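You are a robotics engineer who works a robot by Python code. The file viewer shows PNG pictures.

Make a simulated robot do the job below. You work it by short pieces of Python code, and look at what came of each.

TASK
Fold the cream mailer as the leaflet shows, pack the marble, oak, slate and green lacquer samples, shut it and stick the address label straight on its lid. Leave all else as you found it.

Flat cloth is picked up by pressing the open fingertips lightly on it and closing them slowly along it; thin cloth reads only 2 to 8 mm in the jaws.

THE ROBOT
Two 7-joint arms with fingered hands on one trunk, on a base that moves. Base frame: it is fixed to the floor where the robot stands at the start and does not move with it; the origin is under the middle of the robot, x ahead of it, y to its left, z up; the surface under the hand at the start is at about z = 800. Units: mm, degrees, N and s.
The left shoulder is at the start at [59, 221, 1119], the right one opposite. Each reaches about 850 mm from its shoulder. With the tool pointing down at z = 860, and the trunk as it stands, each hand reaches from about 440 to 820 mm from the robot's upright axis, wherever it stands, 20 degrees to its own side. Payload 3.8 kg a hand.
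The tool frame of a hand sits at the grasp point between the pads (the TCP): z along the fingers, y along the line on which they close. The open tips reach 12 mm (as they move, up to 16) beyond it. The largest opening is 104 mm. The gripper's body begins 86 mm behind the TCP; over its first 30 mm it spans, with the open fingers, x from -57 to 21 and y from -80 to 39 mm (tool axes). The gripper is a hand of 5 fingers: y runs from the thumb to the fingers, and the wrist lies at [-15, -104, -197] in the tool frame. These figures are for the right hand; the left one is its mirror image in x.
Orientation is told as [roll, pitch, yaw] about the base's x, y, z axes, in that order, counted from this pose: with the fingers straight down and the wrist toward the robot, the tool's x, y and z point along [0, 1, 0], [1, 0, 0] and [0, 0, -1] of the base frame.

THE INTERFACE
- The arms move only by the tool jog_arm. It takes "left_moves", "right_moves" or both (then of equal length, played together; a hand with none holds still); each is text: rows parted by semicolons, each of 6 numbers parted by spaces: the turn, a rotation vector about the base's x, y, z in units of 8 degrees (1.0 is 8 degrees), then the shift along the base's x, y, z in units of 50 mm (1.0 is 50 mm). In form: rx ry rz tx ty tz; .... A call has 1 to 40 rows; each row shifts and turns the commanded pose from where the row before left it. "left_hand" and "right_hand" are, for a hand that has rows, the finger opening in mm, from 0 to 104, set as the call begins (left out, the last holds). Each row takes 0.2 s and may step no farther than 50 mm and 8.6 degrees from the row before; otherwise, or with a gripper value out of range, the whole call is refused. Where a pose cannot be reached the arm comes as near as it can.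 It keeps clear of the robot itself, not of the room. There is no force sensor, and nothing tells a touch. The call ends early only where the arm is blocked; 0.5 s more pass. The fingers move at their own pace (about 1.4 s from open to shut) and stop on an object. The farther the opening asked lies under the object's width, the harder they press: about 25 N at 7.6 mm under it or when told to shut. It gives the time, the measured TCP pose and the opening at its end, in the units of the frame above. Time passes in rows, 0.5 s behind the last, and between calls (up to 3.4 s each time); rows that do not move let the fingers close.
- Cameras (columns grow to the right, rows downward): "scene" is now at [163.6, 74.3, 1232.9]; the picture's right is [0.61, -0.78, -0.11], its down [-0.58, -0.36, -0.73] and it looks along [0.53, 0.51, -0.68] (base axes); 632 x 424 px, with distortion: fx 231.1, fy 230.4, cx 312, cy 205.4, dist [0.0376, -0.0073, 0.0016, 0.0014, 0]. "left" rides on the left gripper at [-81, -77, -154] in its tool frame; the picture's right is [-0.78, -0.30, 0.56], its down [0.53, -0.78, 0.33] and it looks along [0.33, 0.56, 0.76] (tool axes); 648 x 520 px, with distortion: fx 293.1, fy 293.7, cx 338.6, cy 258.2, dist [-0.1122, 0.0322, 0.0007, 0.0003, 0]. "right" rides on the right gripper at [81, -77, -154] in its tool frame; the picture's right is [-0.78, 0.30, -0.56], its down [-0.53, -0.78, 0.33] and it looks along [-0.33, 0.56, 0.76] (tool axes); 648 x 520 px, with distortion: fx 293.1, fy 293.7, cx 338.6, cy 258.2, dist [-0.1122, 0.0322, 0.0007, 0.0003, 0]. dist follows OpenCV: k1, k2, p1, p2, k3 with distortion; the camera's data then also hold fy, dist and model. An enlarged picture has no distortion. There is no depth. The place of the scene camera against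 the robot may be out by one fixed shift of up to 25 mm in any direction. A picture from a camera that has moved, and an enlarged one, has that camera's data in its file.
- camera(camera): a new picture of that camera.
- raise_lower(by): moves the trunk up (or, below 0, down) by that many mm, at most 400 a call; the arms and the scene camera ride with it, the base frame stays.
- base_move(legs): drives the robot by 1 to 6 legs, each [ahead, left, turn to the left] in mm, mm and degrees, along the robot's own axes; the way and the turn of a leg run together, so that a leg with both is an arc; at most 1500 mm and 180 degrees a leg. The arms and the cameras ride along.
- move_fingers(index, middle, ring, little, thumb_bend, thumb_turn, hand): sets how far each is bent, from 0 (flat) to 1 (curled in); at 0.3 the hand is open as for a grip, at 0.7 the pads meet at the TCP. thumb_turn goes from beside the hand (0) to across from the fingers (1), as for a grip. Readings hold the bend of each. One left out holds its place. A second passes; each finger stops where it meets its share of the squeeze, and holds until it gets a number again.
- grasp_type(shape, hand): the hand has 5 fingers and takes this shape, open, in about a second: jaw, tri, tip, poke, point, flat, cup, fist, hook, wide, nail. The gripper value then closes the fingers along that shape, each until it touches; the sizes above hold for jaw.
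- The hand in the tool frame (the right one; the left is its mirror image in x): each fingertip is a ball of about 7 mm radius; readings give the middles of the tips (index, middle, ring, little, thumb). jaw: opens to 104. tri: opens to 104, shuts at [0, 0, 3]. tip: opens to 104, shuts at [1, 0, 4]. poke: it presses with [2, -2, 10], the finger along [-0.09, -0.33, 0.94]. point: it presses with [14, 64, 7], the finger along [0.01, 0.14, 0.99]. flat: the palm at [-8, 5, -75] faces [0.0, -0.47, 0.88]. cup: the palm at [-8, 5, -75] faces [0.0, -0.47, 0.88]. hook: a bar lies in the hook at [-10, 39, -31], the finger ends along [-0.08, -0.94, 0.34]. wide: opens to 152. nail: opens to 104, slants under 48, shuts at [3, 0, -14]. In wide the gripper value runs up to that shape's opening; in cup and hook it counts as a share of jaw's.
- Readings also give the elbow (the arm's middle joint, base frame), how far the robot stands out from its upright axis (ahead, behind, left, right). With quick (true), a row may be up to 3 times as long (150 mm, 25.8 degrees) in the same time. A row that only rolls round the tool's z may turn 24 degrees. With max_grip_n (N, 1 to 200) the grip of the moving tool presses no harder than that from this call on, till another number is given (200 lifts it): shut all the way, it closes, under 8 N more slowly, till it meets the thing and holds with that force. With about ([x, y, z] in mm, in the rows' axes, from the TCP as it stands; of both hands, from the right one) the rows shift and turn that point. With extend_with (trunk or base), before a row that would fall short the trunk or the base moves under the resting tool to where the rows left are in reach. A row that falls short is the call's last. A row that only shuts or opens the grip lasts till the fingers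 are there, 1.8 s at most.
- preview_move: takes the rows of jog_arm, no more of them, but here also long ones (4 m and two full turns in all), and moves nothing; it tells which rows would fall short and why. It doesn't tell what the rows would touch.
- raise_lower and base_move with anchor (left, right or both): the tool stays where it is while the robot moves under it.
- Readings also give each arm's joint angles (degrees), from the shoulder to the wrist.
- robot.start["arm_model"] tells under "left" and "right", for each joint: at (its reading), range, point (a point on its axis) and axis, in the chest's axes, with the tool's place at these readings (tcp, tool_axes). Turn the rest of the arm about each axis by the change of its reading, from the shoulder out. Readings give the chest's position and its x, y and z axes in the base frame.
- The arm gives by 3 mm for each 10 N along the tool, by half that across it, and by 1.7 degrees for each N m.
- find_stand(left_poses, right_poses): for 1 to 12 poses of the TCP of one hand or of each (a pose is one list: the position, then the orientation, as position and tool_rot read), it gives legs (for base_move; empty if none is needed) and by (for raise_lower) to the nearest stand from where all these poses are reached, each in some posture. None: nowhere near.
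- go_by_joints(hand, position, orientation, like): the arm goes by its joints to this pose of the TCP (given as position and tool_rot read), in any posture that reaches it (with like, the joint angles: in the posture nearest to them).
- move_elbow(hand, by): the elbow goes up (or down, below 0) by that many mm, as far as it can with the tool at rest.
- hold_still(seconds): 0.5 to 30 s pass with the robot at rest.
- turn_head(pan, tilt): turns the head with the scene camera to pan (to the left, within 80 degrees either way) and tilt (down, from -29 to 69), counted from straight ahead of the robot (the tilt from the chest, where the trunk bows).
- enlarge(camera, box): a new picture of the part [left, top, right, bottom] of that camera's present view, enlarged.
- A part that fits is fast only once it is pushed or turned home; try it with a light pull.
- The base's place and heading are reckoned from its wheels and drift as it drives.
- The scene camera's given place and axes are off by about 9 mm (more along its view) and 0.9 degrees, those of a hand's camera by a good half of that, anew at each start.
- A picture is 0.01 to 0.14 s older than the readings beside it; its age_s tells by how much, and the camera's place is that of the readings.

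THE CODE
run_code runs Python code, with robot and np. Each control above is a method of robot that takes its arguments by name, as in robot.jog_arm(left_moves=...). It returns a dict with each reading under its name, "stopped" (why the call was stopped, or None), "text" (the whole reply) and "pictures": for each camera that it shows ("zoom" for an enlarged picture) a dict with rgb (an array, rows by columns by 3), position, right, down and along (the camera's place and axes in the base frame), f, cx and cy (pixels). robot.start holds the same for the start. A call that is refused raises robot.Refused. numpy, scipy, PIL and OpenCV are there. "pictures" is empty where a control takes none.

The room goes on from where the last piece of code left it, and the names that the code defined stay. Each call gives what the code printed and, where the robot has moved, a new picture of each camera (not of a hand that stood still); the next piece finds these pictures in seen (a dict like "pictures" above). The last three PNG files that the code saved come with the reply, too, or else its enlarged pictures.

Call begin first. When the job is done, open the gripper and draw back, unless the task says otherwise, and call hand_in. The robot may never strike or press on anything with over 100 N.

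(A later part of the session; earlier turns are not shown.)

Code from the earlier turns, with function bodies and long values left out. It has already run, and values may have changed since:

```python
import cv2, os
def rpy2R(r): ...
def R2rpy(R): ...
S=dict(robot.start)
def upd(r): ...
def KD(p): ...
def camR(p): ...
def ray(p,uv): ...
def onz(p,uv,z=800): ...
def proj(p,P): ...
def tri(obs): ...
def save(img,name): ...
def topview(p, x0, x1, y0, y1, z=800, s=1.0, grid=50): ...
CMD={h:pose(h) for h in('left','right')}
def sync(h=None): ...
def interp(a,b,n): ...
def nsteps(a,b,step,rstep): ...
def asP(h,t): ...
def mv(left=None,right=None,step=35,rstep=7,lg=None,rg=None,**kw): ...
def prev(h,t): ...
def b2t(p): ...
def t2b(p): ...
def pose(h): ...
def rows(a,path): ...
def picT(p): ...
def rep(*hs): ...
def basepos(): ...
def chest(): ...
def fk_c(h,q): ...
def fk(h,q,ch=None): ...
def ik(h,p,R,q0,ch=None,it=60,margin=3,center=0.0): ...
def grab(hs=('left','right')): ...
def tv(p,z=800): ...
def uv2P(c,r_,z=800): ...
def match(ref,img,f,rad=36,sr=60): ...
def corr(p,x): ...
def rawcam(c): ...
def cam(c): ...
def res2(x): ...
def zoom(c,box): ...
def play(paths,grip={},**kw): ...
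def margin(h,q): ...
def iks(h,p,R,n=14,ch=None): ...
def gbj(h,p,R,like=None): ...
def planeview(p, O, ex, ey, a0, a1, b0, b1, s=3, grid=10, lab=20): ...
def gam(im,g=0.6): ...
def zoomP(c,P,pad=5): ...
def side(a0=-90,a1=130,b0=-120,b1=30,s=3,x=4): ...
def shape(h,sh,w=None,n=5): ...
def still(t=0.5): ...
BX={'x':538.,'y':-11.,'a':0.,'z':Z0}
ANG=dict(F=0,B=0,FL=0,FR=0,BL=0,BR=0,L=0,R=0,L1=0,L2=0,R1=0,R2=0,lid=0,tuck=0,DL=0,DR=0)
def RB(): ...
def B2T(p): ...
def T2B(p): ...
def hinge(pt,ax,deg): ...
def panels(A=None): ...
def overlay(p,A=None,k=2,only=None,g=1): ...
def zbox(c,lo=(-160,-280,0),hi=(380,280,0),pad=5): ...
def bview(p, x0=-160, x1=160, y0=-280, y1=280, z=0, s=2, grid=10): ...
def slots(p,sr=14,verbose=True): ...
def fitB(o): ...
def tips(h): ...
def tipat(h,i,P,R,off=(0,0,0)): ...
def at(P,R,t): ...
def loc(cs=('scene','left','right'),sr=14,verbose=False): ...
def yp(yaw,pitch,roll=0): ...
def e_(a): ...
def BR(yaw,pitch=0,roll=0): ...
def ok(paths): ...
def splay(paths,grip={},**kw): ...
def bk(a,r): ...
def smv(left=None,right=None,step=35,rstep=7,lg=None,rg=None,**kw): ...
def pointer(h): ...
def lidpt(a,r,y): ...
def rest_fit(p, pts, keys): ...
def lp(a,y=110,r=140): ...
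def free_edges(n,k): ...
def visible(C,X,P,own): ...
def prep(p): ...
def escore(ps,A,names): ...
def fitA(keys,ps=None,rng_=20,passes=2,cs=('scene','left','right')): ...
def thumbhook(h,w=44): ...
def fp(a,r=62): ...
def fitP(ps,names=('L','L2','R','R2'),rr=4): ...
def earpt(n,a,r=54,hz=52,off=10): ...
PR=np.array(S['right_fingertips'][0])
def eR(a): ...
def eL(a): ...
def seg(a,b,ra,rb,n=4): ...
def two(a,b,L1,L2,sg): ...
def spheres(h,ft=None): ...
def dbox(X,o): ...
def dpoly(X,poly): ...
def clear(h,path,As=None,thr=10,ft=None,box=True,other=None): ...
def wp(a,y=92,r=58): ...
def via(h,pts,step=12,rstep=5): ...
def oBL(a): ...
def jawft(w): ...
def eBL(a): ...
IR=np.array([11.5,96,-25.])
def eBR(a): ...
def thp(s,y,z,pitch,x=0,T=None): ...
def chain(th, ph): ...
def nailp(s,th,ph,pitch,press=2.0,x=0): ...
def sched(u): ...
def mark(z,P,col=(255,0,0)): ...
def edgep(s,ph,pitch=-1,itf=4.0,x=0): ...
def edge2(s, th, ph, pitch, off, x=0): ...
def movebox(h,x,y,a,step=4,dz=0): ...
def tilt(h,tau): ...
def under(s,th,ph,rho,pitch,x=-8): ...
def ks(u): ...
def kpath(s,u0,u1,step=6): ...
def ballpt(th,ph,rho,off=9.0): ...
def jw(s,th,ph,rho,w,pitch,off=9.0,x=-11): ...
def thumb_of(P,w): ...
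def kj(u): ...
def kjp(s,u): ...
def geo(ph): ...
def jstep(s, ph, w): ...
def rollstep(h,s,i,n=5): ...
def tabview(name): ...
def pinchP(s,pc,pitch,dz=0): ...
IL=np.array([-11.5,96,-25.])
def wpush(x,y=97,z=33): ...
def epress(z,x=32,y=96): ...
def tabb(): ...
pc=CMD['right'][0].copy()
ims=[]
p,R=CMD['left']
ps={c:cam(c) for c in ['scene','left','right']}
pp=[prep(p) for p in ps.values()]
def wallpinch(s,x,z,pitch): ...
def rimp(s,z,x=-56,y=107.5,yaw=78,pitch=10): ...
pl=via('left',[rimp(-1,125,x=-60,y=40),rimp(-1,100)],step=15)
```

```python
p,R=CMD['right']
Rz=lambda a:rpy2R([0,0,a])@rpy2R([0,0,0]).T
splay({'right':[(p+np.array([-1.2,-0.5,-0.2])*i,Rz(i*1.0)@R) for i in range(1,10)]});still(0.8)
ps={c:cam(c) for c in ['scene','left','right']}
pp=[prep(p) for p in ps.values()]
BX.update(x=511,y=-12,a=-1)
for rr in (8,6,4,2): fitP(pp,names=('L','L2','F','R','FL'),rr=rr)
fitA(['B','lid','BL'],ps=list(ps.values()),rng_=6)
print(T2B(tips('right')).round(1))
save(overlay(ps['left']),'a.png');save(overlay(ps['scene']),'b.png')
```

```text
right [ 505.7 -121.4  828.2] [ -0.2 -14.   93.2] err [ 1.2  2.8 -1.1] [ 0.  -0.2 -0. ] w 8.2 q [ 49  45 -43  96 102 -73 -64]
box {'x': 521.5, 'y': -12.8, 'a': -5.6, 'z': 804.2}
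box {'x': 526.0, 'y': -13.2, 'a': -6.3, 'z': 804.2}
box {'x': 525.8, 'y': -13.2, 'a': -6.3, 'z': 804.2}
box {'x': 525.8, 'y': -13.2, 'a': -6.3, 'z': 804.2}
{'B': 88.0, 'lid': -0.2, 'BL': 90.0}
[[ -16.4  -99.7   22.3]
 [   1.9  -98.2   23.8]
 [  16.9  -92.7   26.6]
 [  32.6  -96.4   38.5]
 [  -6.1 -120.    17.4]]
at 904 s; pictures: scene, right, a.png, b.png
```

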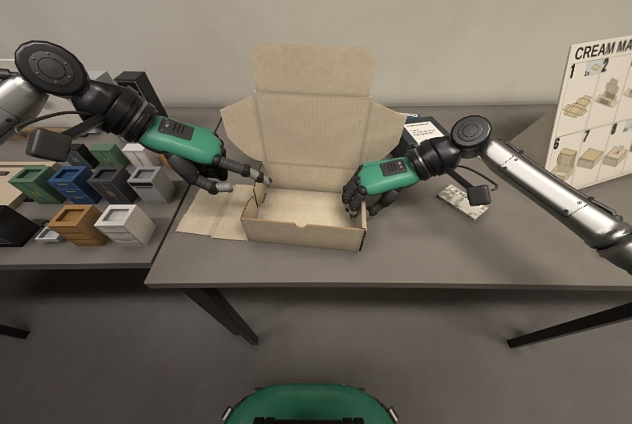

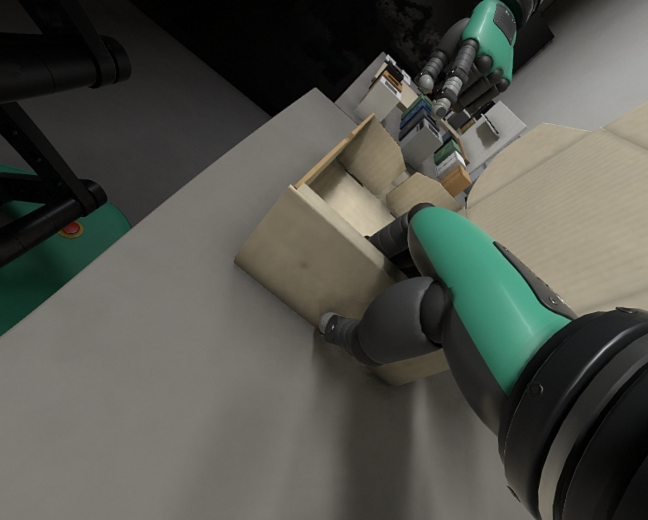

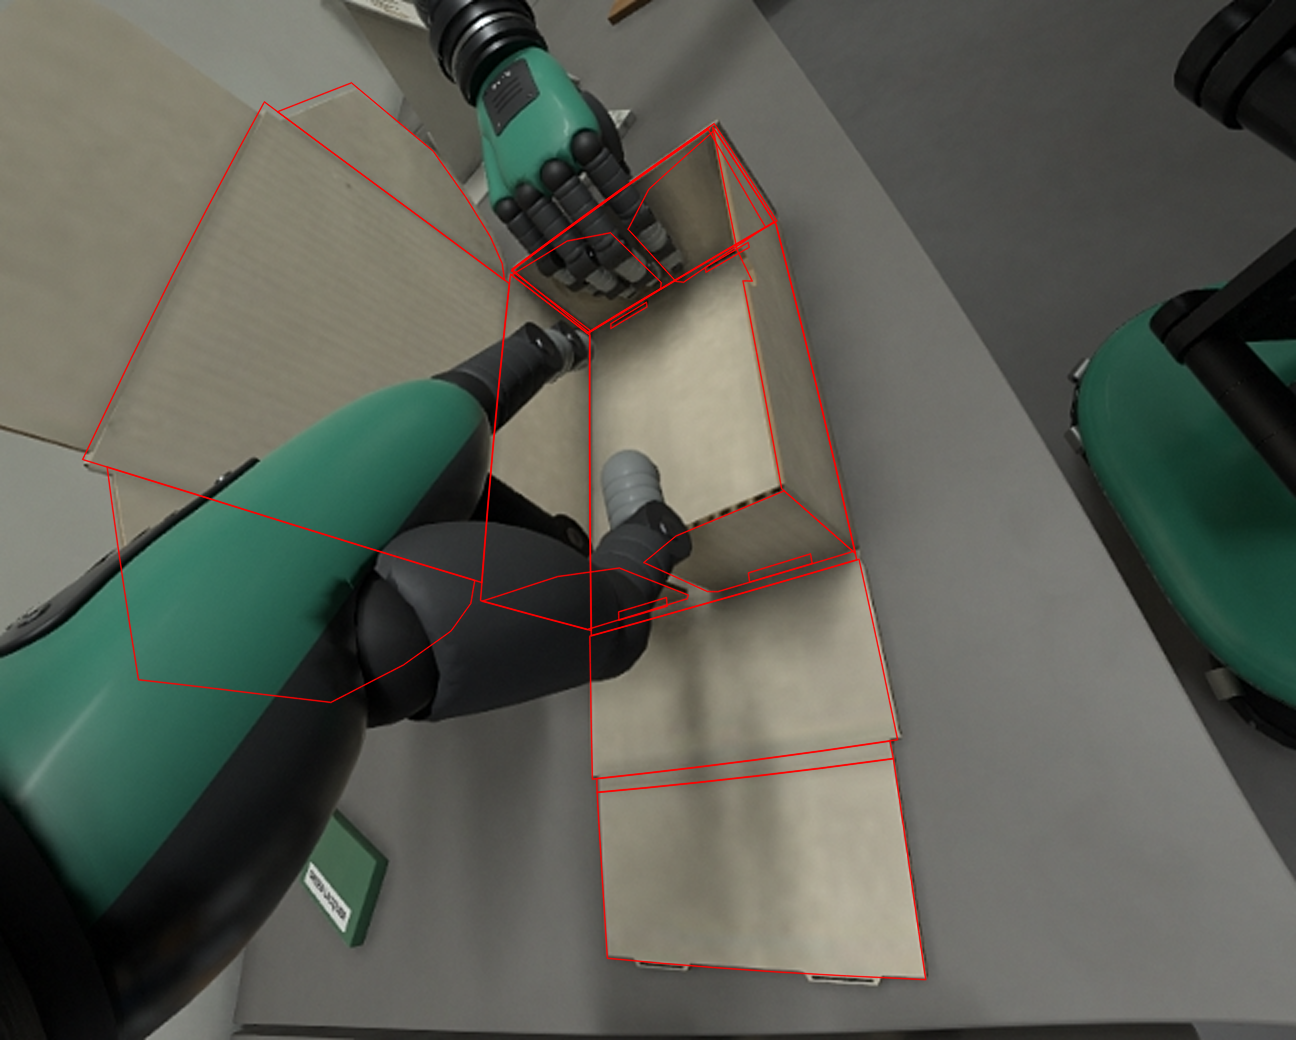

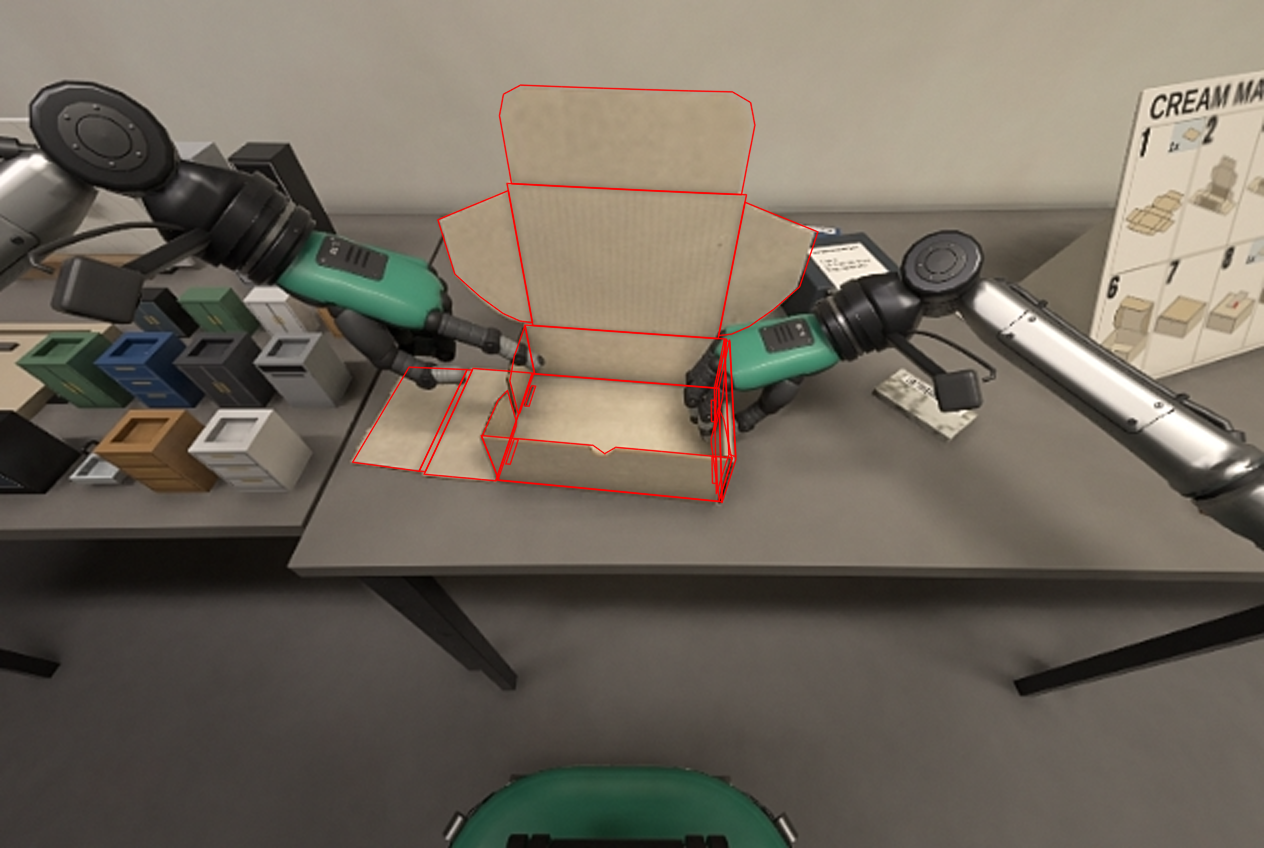

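```python
pl=via('left',[rimp(-1,125,x=-60,y=40),rimp(-1,100),rimp(-1,90)],step=12)
clear('left',pl,thr=25)
splay({'left':pl});still(0.6);print(T2B(tips('left'))[0].round(1))
def rimview():
    z1=zoomP('scene',B2T([(-85,-85,55),(-85,-130,55),(-30,-85,100),(-30,-130,100)]))
    z2=zoomP('left',B2T([(-70,-95,0),(-70,-112,10),(60,-95,0),(60,-112,10)]))
    z3=zoomP('right',B2T([(-85,-85,55),(-85,-130,55),(-30,-85,100),(-30,-130,100)]))
    return np.hstack([cv2.resize(gam(z1['rgb'],0.7),(648,435)),gam(z3['rgb'],0.7)[:435]]),cv2.resize(gam(z2['rgb'],0.55),None,fx=2,fy=2,interpolation=cv2.INTER_CUBIC)
a,b=rimview();save(a,'a.png');save(b,'b.png')
```

```text
clear left {'index/R1': (4, 16), 'index/R2': (4, 16), 'index/R': (7, 16), 'index/FR': (10, 16), 'index/F': (16, 16), 'thumb/F': (18, 16), 'index/hand': (23, 16)}
left [458.  -13.8 886.6] [  0.2   9.8 -84.4] err [-1.9  0.7  0.4] [-0.2 -0.2 -0.1] w 50.6 q [ 67  30 -57 110  75 -86 -16]
[ -58.5 -107.4   90.7]
at 909 s; pictures: scene, left, a.png, b.png
```

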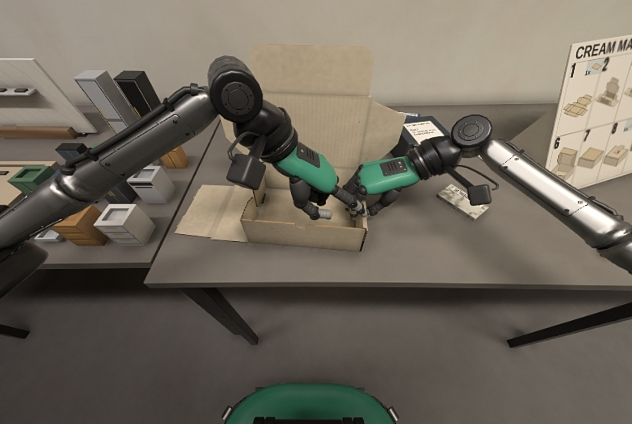

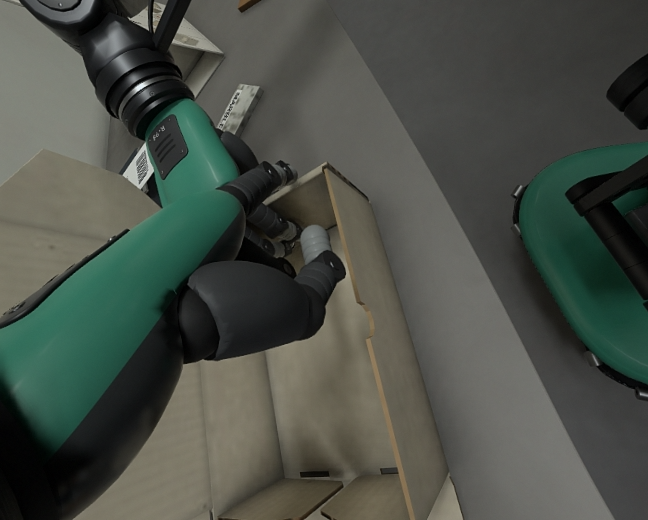

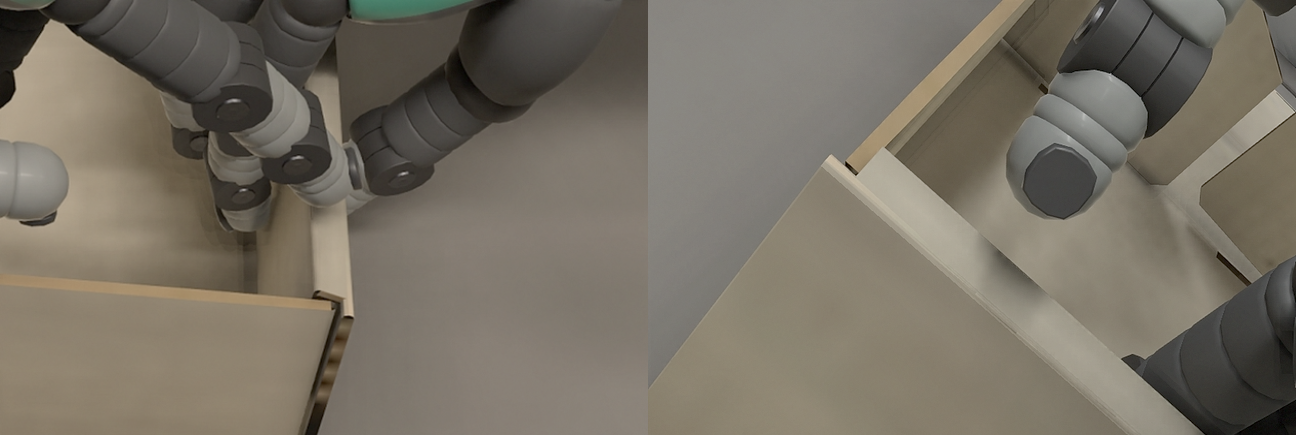

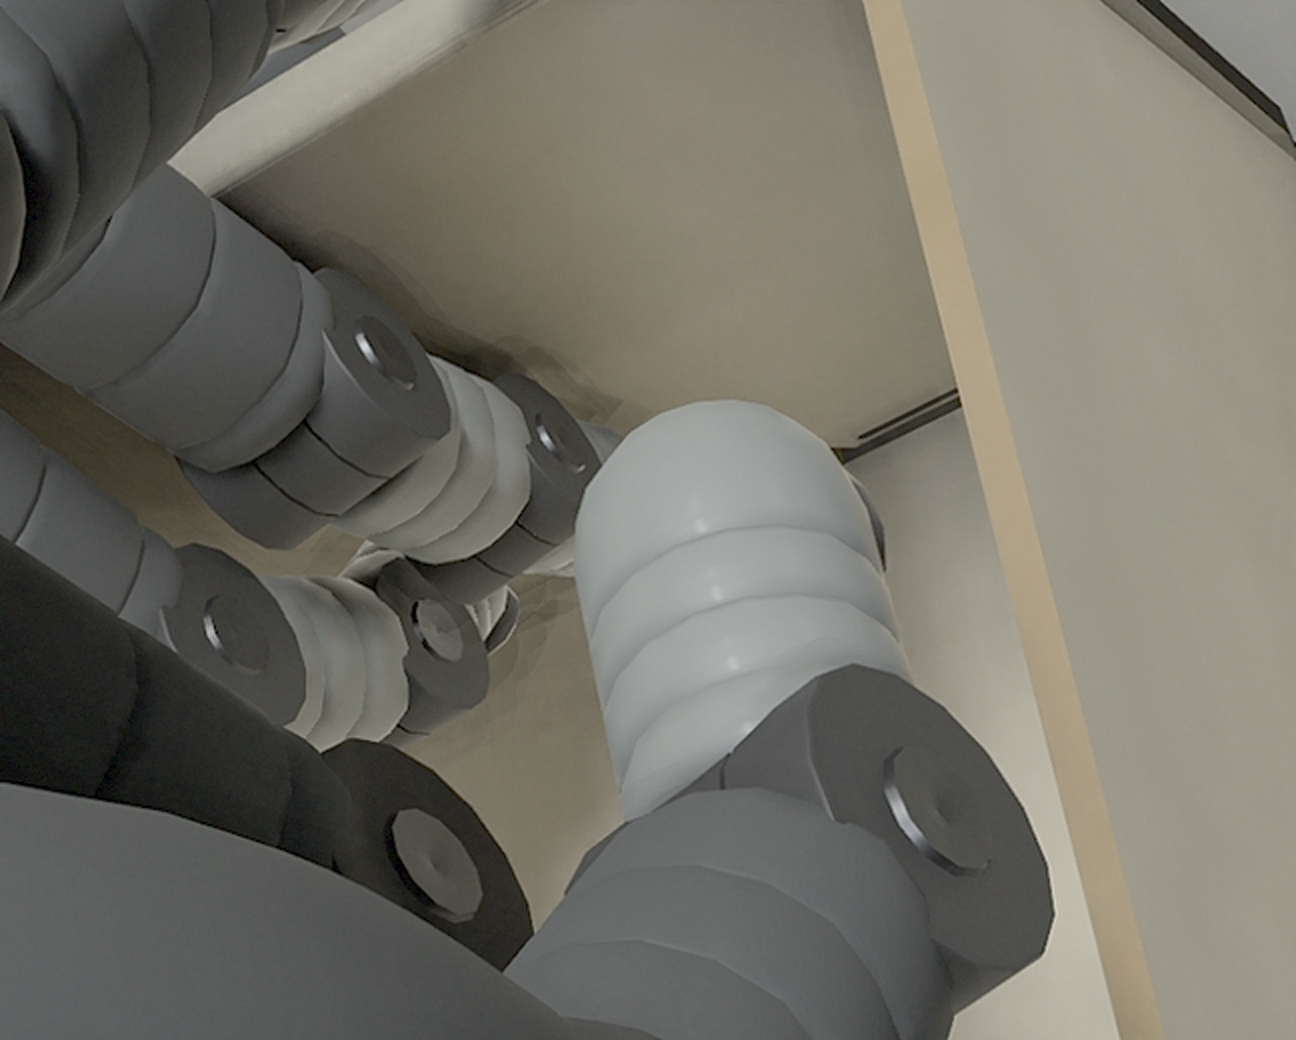

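```python
def rv():
    z1=zoomP('scene',B2T([(-85,-85,55),(-85,-130,55),(-30,-85,100),(-30,-130,100)]))
    z2=zoomP('left',B2T([(-50,-98,0),(-50,-110,10),(-15,-98,0),(-15,-110,10)]))
    return np.vstack([cv2.resize(gam(z1['rgb'],0.7),(432,290)),cv2.resize(gam(z2['rgb'],0.55),(432,347))])
ims=[]
for zs in ([88,86,84,82],[80,78],[76,74]):
    splay({'left':[rimp(-1,z,y=108.5) for z in zs]});still(0.6);rep('left');print(T2B(tips('left'))[0].round(1),S['left_fingertips'][0]);ims.append(rv())
save(np.hstack(ims),'a.png')
```

```text
left [460.1 -13.2 879. ] [  0.2   9.8 -84.4] err [0.3 2.2 0.8] [-0.2 -0.2 -0.1] w 50.6 q [ 66  30 -58 109  74 -85 -17]
left [460.1 -13.3 879.1] [  0.2   9.8 -84.4] err [0.3 2.1 0.9] [-0.2 -0.2 -0.1] w 50.6 q [ 66  30 -58 109  74 -85 -17]
[ -56.3 -106.7   83.2] [-11.7, 96.3, -25.1]
left [459.4 -14.8 876.7] [  0.2   9.2 -84.3] err [-0.4  0.6  2.5] [-0.8 -0.3 -0. ] w 51.2 q [ 66  30 -58 109  74 -84 -17]
left [459.6 -14.8 876.7] [  0.2   8.9 -84.3] err [-0.2  0.6  2.5] [-1.1 -0.3 -0. ] w 51.0 q [ 66  30 -58 109  74 -84 -17]
[ -56.4 -108.2   81.7] [-11.6, 96.5, -24.4]
left [459.1 -15.4 873.5] [  0.2   8.8 -84.3] err [-0.7  0.   3.3] [-1.2 -0.3 -0. ] w 52.3 q [ 66  30 -58 109  74 -83 -17]
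left [459.  -14.9 873.3] [  0.2   8.8 -84.4] err [-0.9  0.5  3.1] [-1.2 -0.3 -0.1] w 52.9 q [ 66  31 -58 109  74 -83 -17]
[ -57.4 -110.1   80.2] [-12.1, 97.9, -26.4]
at 914 s; pictures: scene, left, a.png
```

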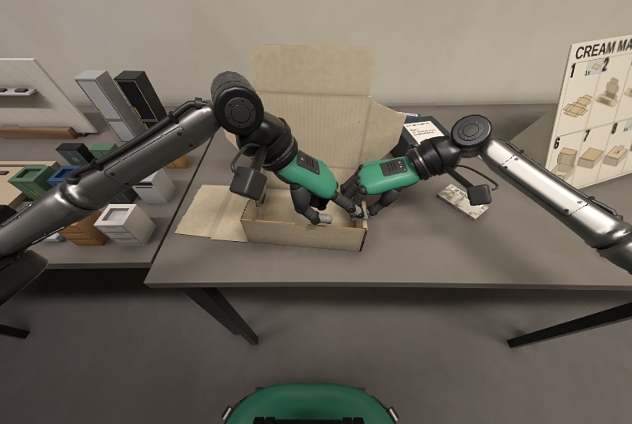

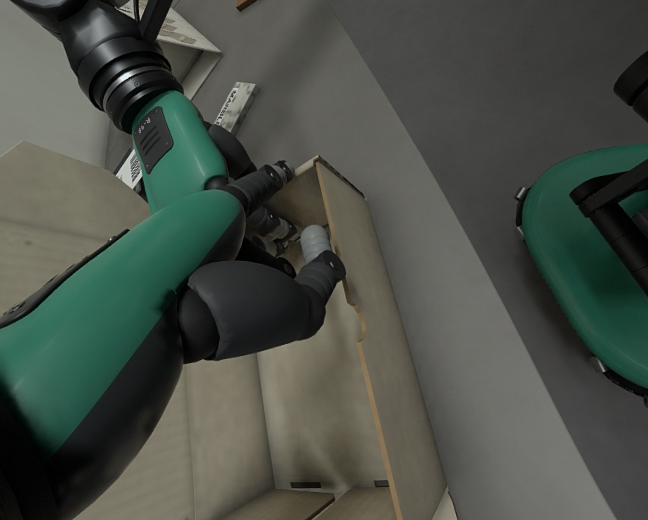

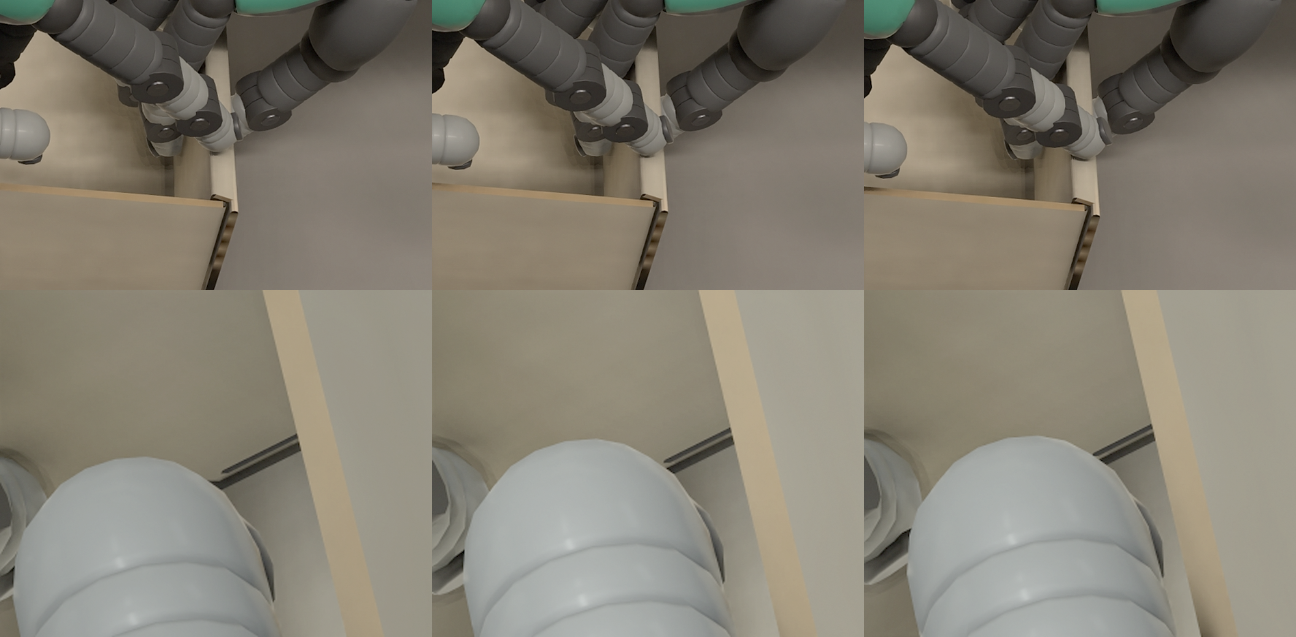

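```python
ims=[]
for zs in ([(74,13),(73,16),(72,19),(71,22)],[(69,22),(68,22)],[(66,22),(65,22)]):
    splay({'left':[rimp(-1,z,y=106.5,pitch=p) for z,p in zs]});still(0.6);rep('left');print(T2B(tips('left'))[0].round(1),S['left_fingertips'][0]);ims.append(rv())
save(np.hstack(ims),'a.png')
```

```text
left [457.7 -15.2 892.6] [  0.   21.1 -84.6] err [-2.4 -1.2  4.6] [-0.9 -0.1 -0.3] w 55.3 q [ 74  23 -62 104  73 -95 -13]
left [459.6 -13.6 889.8] [  0.   21.3 -84.6] err [-0.5  0.4  1.8] [-0.7 -0.1 -0.3] w 56.7 q [ 74  23 -62 104  73 -95 -13]
[ -56.4 -115.1   80. ] [-12.7, 101.9, -33.7]
left [459.  -14.6 888.3] [  0.   20.9 -84.6] err [-1.  -0.7  3.3] [-1.1 -0.1 -0.3] w 56.8 q [ 73  24 -62 104  73 -95 -13]
left [459.3 -14.5 888.3] [  0.   21.  -84.6] err [-0.8 -0.6  3.3] [-1.  -0.1 -0.3] w 56.3 q [ 73  24 -62 104  73 -95 -13]
[ -57.3 -115.9   77.1] [-13.3, 102.3, -31.8]
left [459.4 -14.8 884.4] [  0.   21.  -84.5] err [-0.6 -0.8  2.4] [-1.  -0.1 -0.2] w 58.5 q [ 73  24 -62 104  72 -94 -13]
left [459.2 -15.7 886.1] [  0.1  20.8 -84.4] err [-0.8 -1.7  4.1] [-1.2 -0.2 -0.1] w 57.9 q [ 73  24 -62 104  72 -94 -13]
[ -56.4 -118.3   77.7] [-13.1, 102.7, -34.5]
at 919 s; pictures: scene, left, a.png
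```

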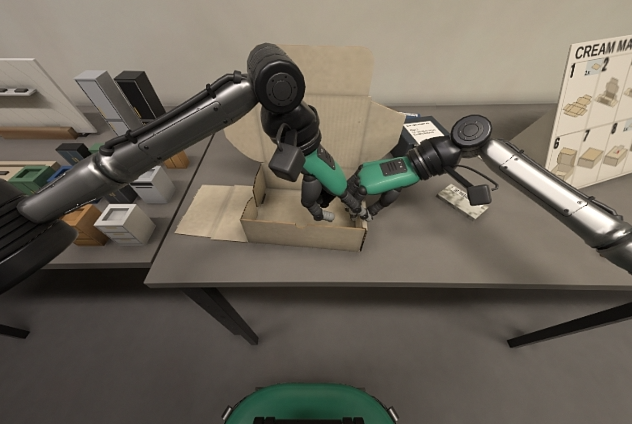

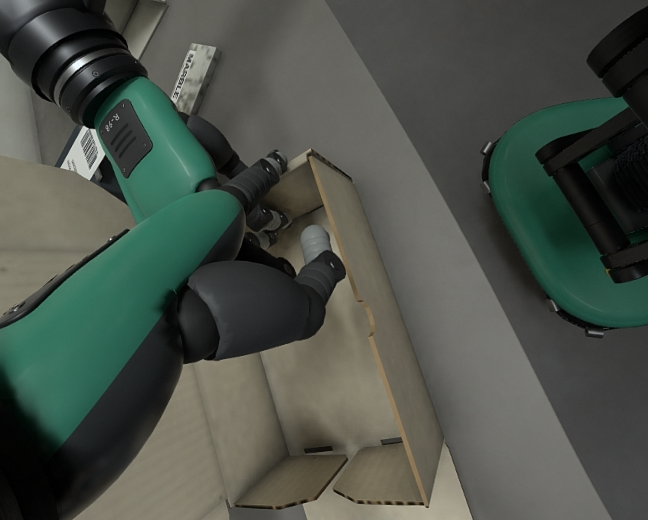

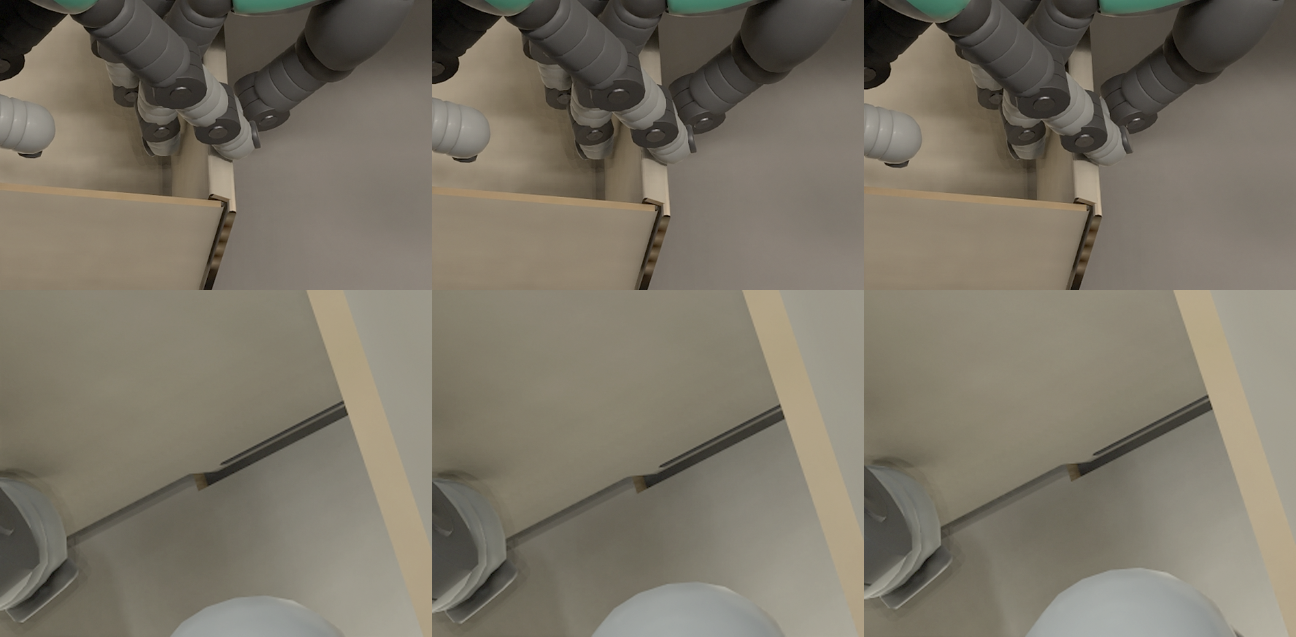

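```python
splay({'left':via('left',[rimp(-1,95,pitch=18),rimp(-1,130,x=-55,y=40)],step=10)},max_grip_n=200)
shape('left','point');still(0.5);print(S['left_fingertips'],S['left_bend'])
PL=np.array(S['left_fingertips'][0])
ps={c:cam(c) for c in ['scene','left','right']}
pp=[prep(p) for p in ps.values()]
fitP(pp,names=('L','L2','F','R','FL'),rr=3)
def rimq(s,z,x=-58,y=106.5,yaw=85,pitch=-8): return at(B2T([x,s*y,z]),BR(s*yaw,pitch),PL if s<0 else PR)
for yaw in (60,75,90,100):
    for pitch in (0,-10,-20):
        print(yaw,pitch,end=' ');clear('left',[rimq(-1,78,yaw=yaw,pitch=pitch)],thr=22,box=False)
```

```text
left [469.5  54.3 927. ] [  0.2  10.2 -84.4] err [1.2 1.7 0.8] [ 0.2 -0.2 -0.1] w 50.8 q [ 69  39 -50 112  83 -90 -22]
[[-13.5, 63.8, -0.3], [9.5, -7.1, -57.4], [25.2, -9.2, -62.7], [36.5, -9.8, -67.1], [-18.6, 31.1, -26.7]] [0.28, 1.0, 1.0, 1.0, 0.98, 0.87]
box {'x': 528.5, 'y': -9.0, 'a': -5.7, 'z': 804.2}
60 0 clear left {'index/hand': (20, 0)}
60 -10 clear left {'index/hand': (21, 0)}
60 -20 clear left {'index/hand': (21, 0)}
75 0 clear left {'index/hand': (20, 0)}
75 -10 clear left {'index/hand': (21, 0)}
75 -20 clear left {'index/hand': (21, 0)}
90 0 clear left {'ring/hand': (16, 0), 'little/hand': (16, 0), 'middle/hand': (19, 0), 'index/hand': (20, 0)}
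90 -10 clear left {'ring/hand': (19, 0), 'little/hand': (19, 0), 'index/hand': (20, 0), 'middle/hand': (22, 0)}
90 -20 clear left {'ring/hand': (19, 0), 'index/hand': (20, 0), 'little/hand': (20, 0), 'middle/hand': (22, 0)}
100 0 clear left {'little/hand': (7, 0), 'ring/hand': (8, 0), 'middle/hand': (14, 0), 'index/hand': (19, 0)}
100 -10 clear left {'ring/hand': (10, 0), 'little/hand': (11, 0), 'middle/hand': (16, 0), 'index/hand': (19, 0)}
100 -20 clear left {'little/hand': (10, 0), 'ring/hand': (11, 0), 'middle/hand': (16, 0), 'index/hand': (19, 0)}
at 923 s; pictures: scene, left
```

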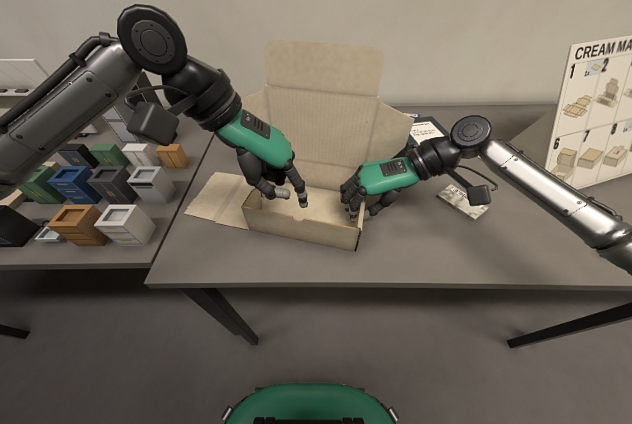

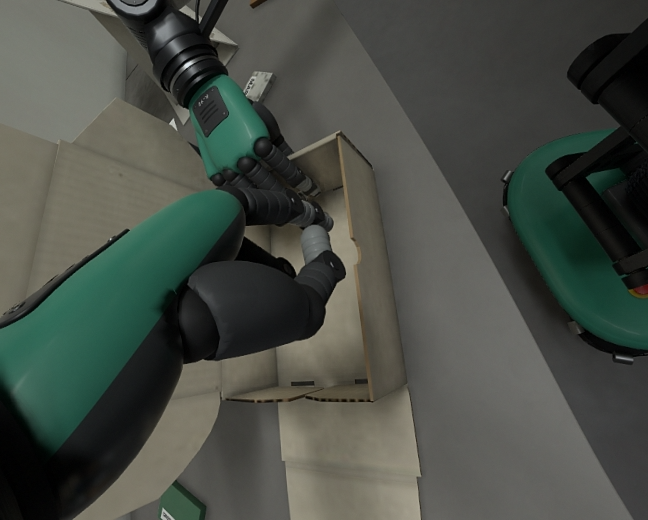

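```python
play({'right':[CMD['right']]*3},{'right':20});still(0.8)
ps={c:cam(c) for c in ['scene','left','right']}
pp=[prep(p) for p in ps.values()]
BX.update(x=541,y=-12,a=-14)
for rr in (8,6,4,2): fitP(pp,names=('L','L2','F','R','FL'),rr=rr)
fitA(['B','lid','BL'],ps=list(ps.values()),rng_=6)
print(T2B(tips('right')).round(1))
save(overlay(ps['left']),'a.png');save(overlay(ps['scene']),'b.png')
```

```text
box {'x': 535.2, 'y': -20.2, 'a': -13.4, 'z': 804.2}
box {'x': 532.8, 'y': -20.5, 'a': -13.6, 'z': 804.2}
box {'x': 532.8, 'y': -20.5, 'a': -13.6, 'z': 804.2}
box {'x': 532.8, 'y': -20.5, 'a': -13.6, 'z': 804.2}
{'B': 87.0, 'lid': -0.6, 'BL': 91.0}
[[ -14.1  -89.7   23.3]
 [   2.9  -85.    23.5]
 [  18.1  -80.9   27.8]
 [  32.6  -76.6   40.1]
 [   2.6 -121.8   16.7]]
at 926 s; pictures: scene, right, a.png, b.png
```

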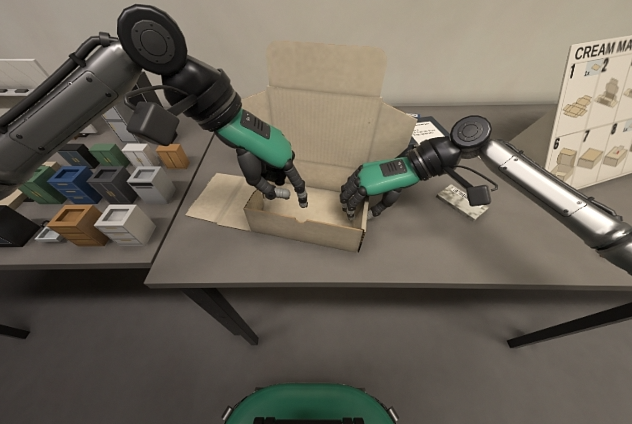

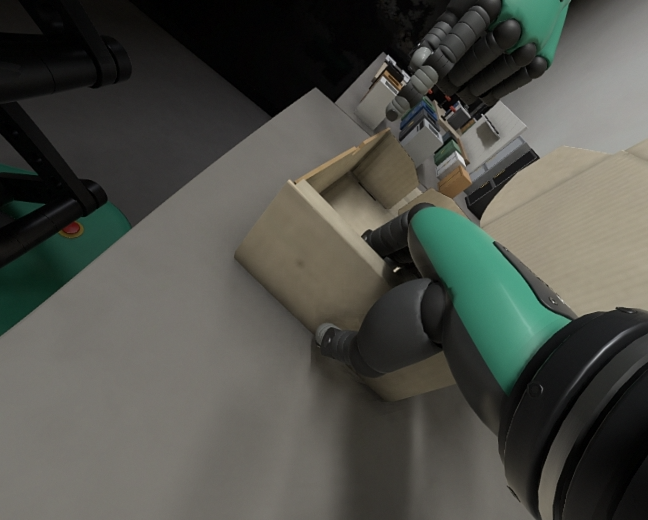

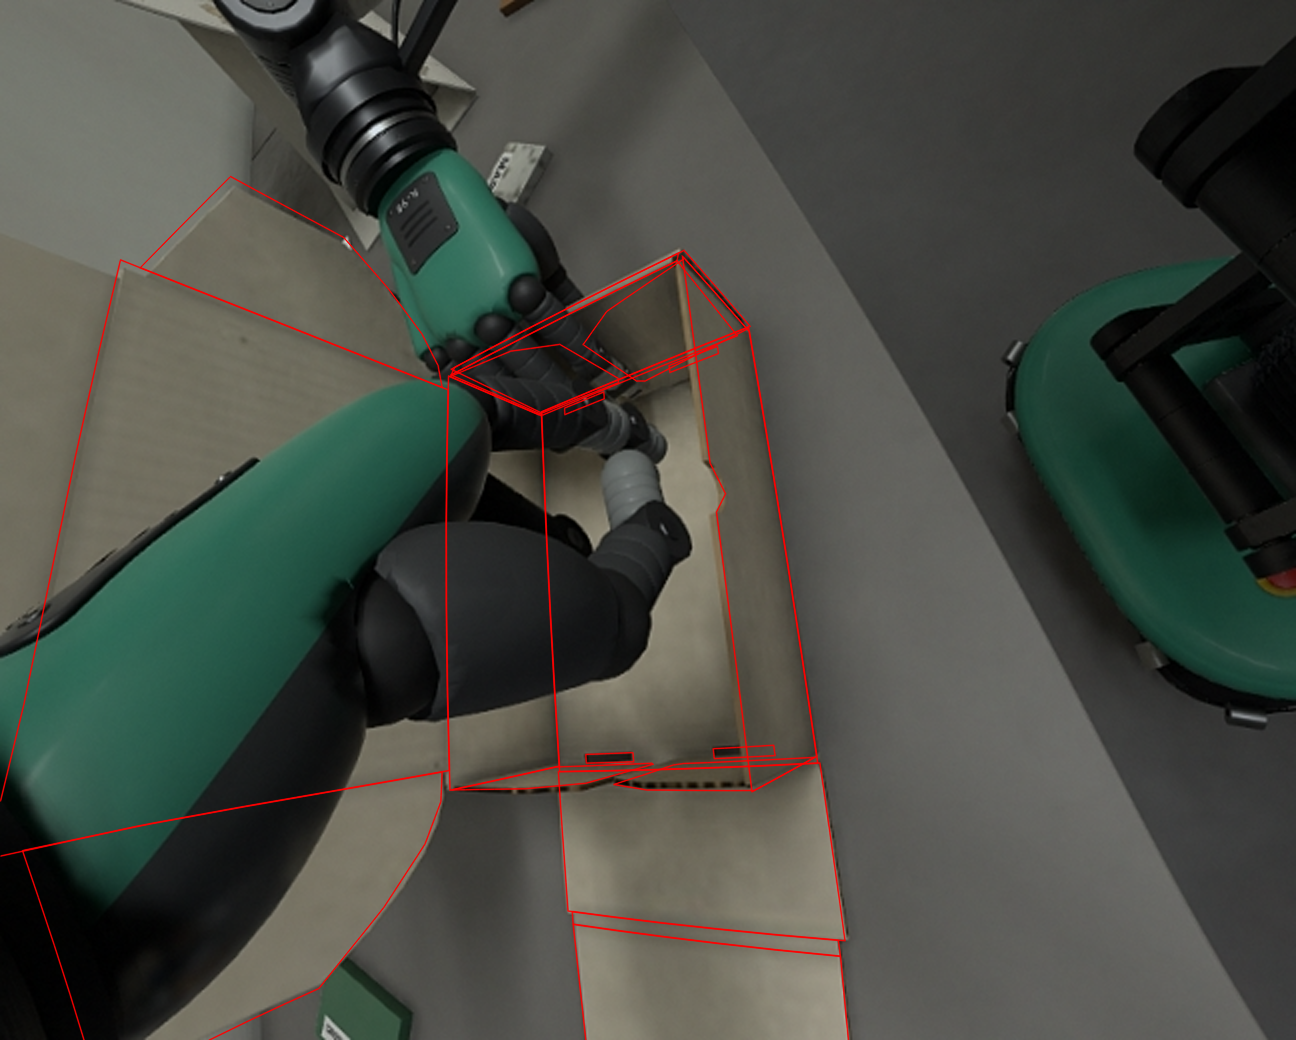

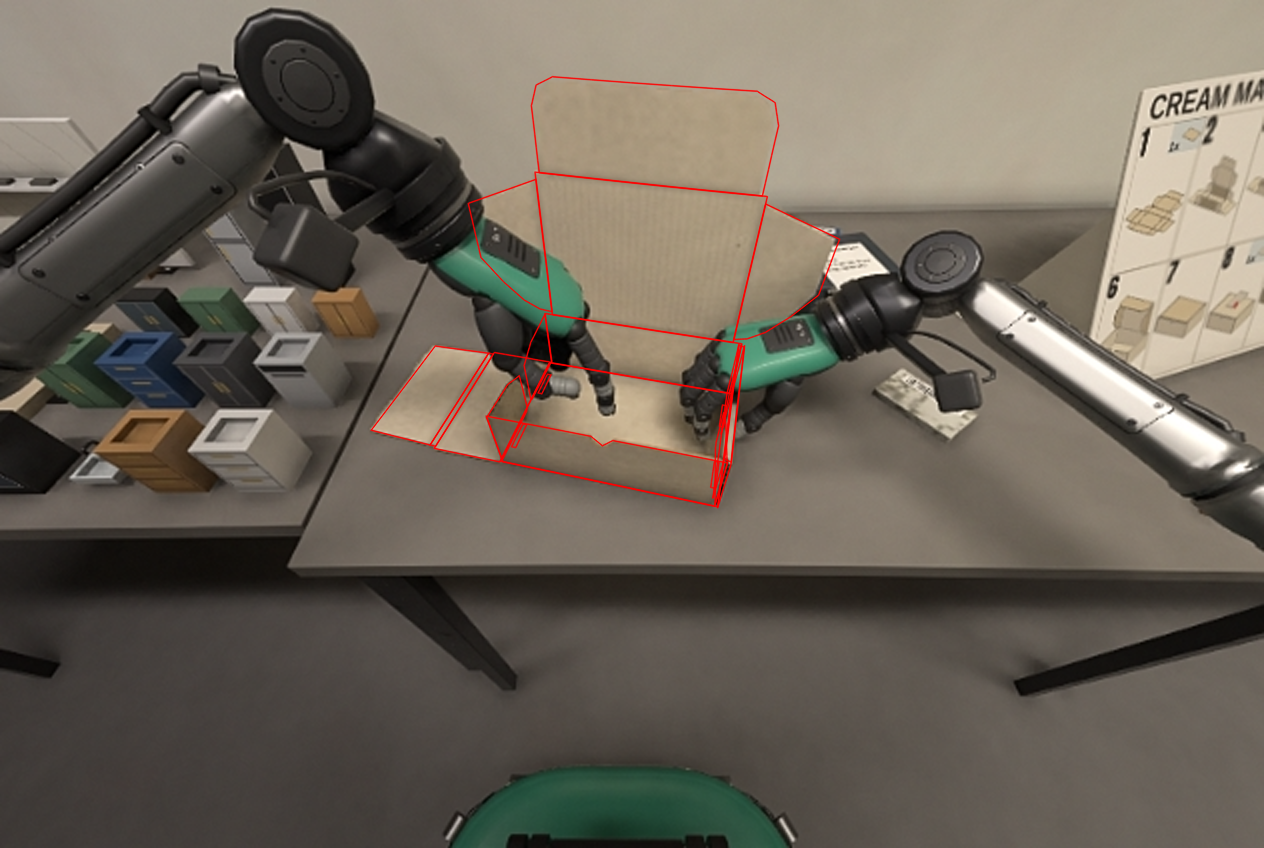

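```python
W0=wallpinch(-1,-4,24,-12);W0=(W0[0]+RB()@np.array([-2,-1.5,1.5]),W0[1])
play({'right':[CMD['right']]*2},{'right':26})
splay({'right':via('right',[W0],step=3,rstep=3)})
for w in (18,12): play({'right':[W0]*3},{'right':w})
still(0.5)
ps={c:cam(c) for c in ['scene','left','right']}
pp=[prep(p) for p in ps.values()]
for rr in (4,2): fitP(pp,names=('L','L2','F','R','FL'),rr=rr)
print(T2B(tips('right')).round(1))
Q=lambda z,y=106.5:rimq(-1,z,y=y,yaw=72,pitch=-5)
pl=via('left',[Q(112),Q(90)],step=12)
clear('left',pl,thr=20)
splay({'left':pl});still(0.6);print(T2B(tips('left'))[0].round(1))
a,b=rimview();save(a,'a.png');save(b,'b.png')
```

```text
right [ 502.9 -125.8  831.4] [ -0.1 -12.2  76.6] err [ 2.3  2.  -1.2] [ 0.2 -0.1  0.2] w 25.2 q [ 45  53 -43 108  94 -59 -44]
box {'x': 536.5, 'y': -21.8, 'a': -13.4, 'z': 804.2}
box {'x': 536.5, 'y': -21.8, 'a': -13.4, 'z': 804.2}
[[ -14.7  -97.5   25.7]
 [   2.6  -95.7   27.3]
 [  18.8  -94.2   30.6]
 [  34.3  -98.9   42.6]
 [  -8.3 -122.7   21.8]]
clear left {'index/R1': (4, 10), 'index/R2': (4, 10), 'index/R': (8, 10), 'index/FR': (10, 10), 'index/F': (14, 10)}
left [464.6 -46.5 887.5] [  0.2  -5.3 -85.3] err [ 0.8  1.  -0.8] [-0.3 -0.2  0.1] w 0.0 q [ 60  31 -52 110  77 -73 -23]
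[ -57.4 -105.2   89.6]
at 935 s; pictures: scene, right, left, a.png, b.png
```

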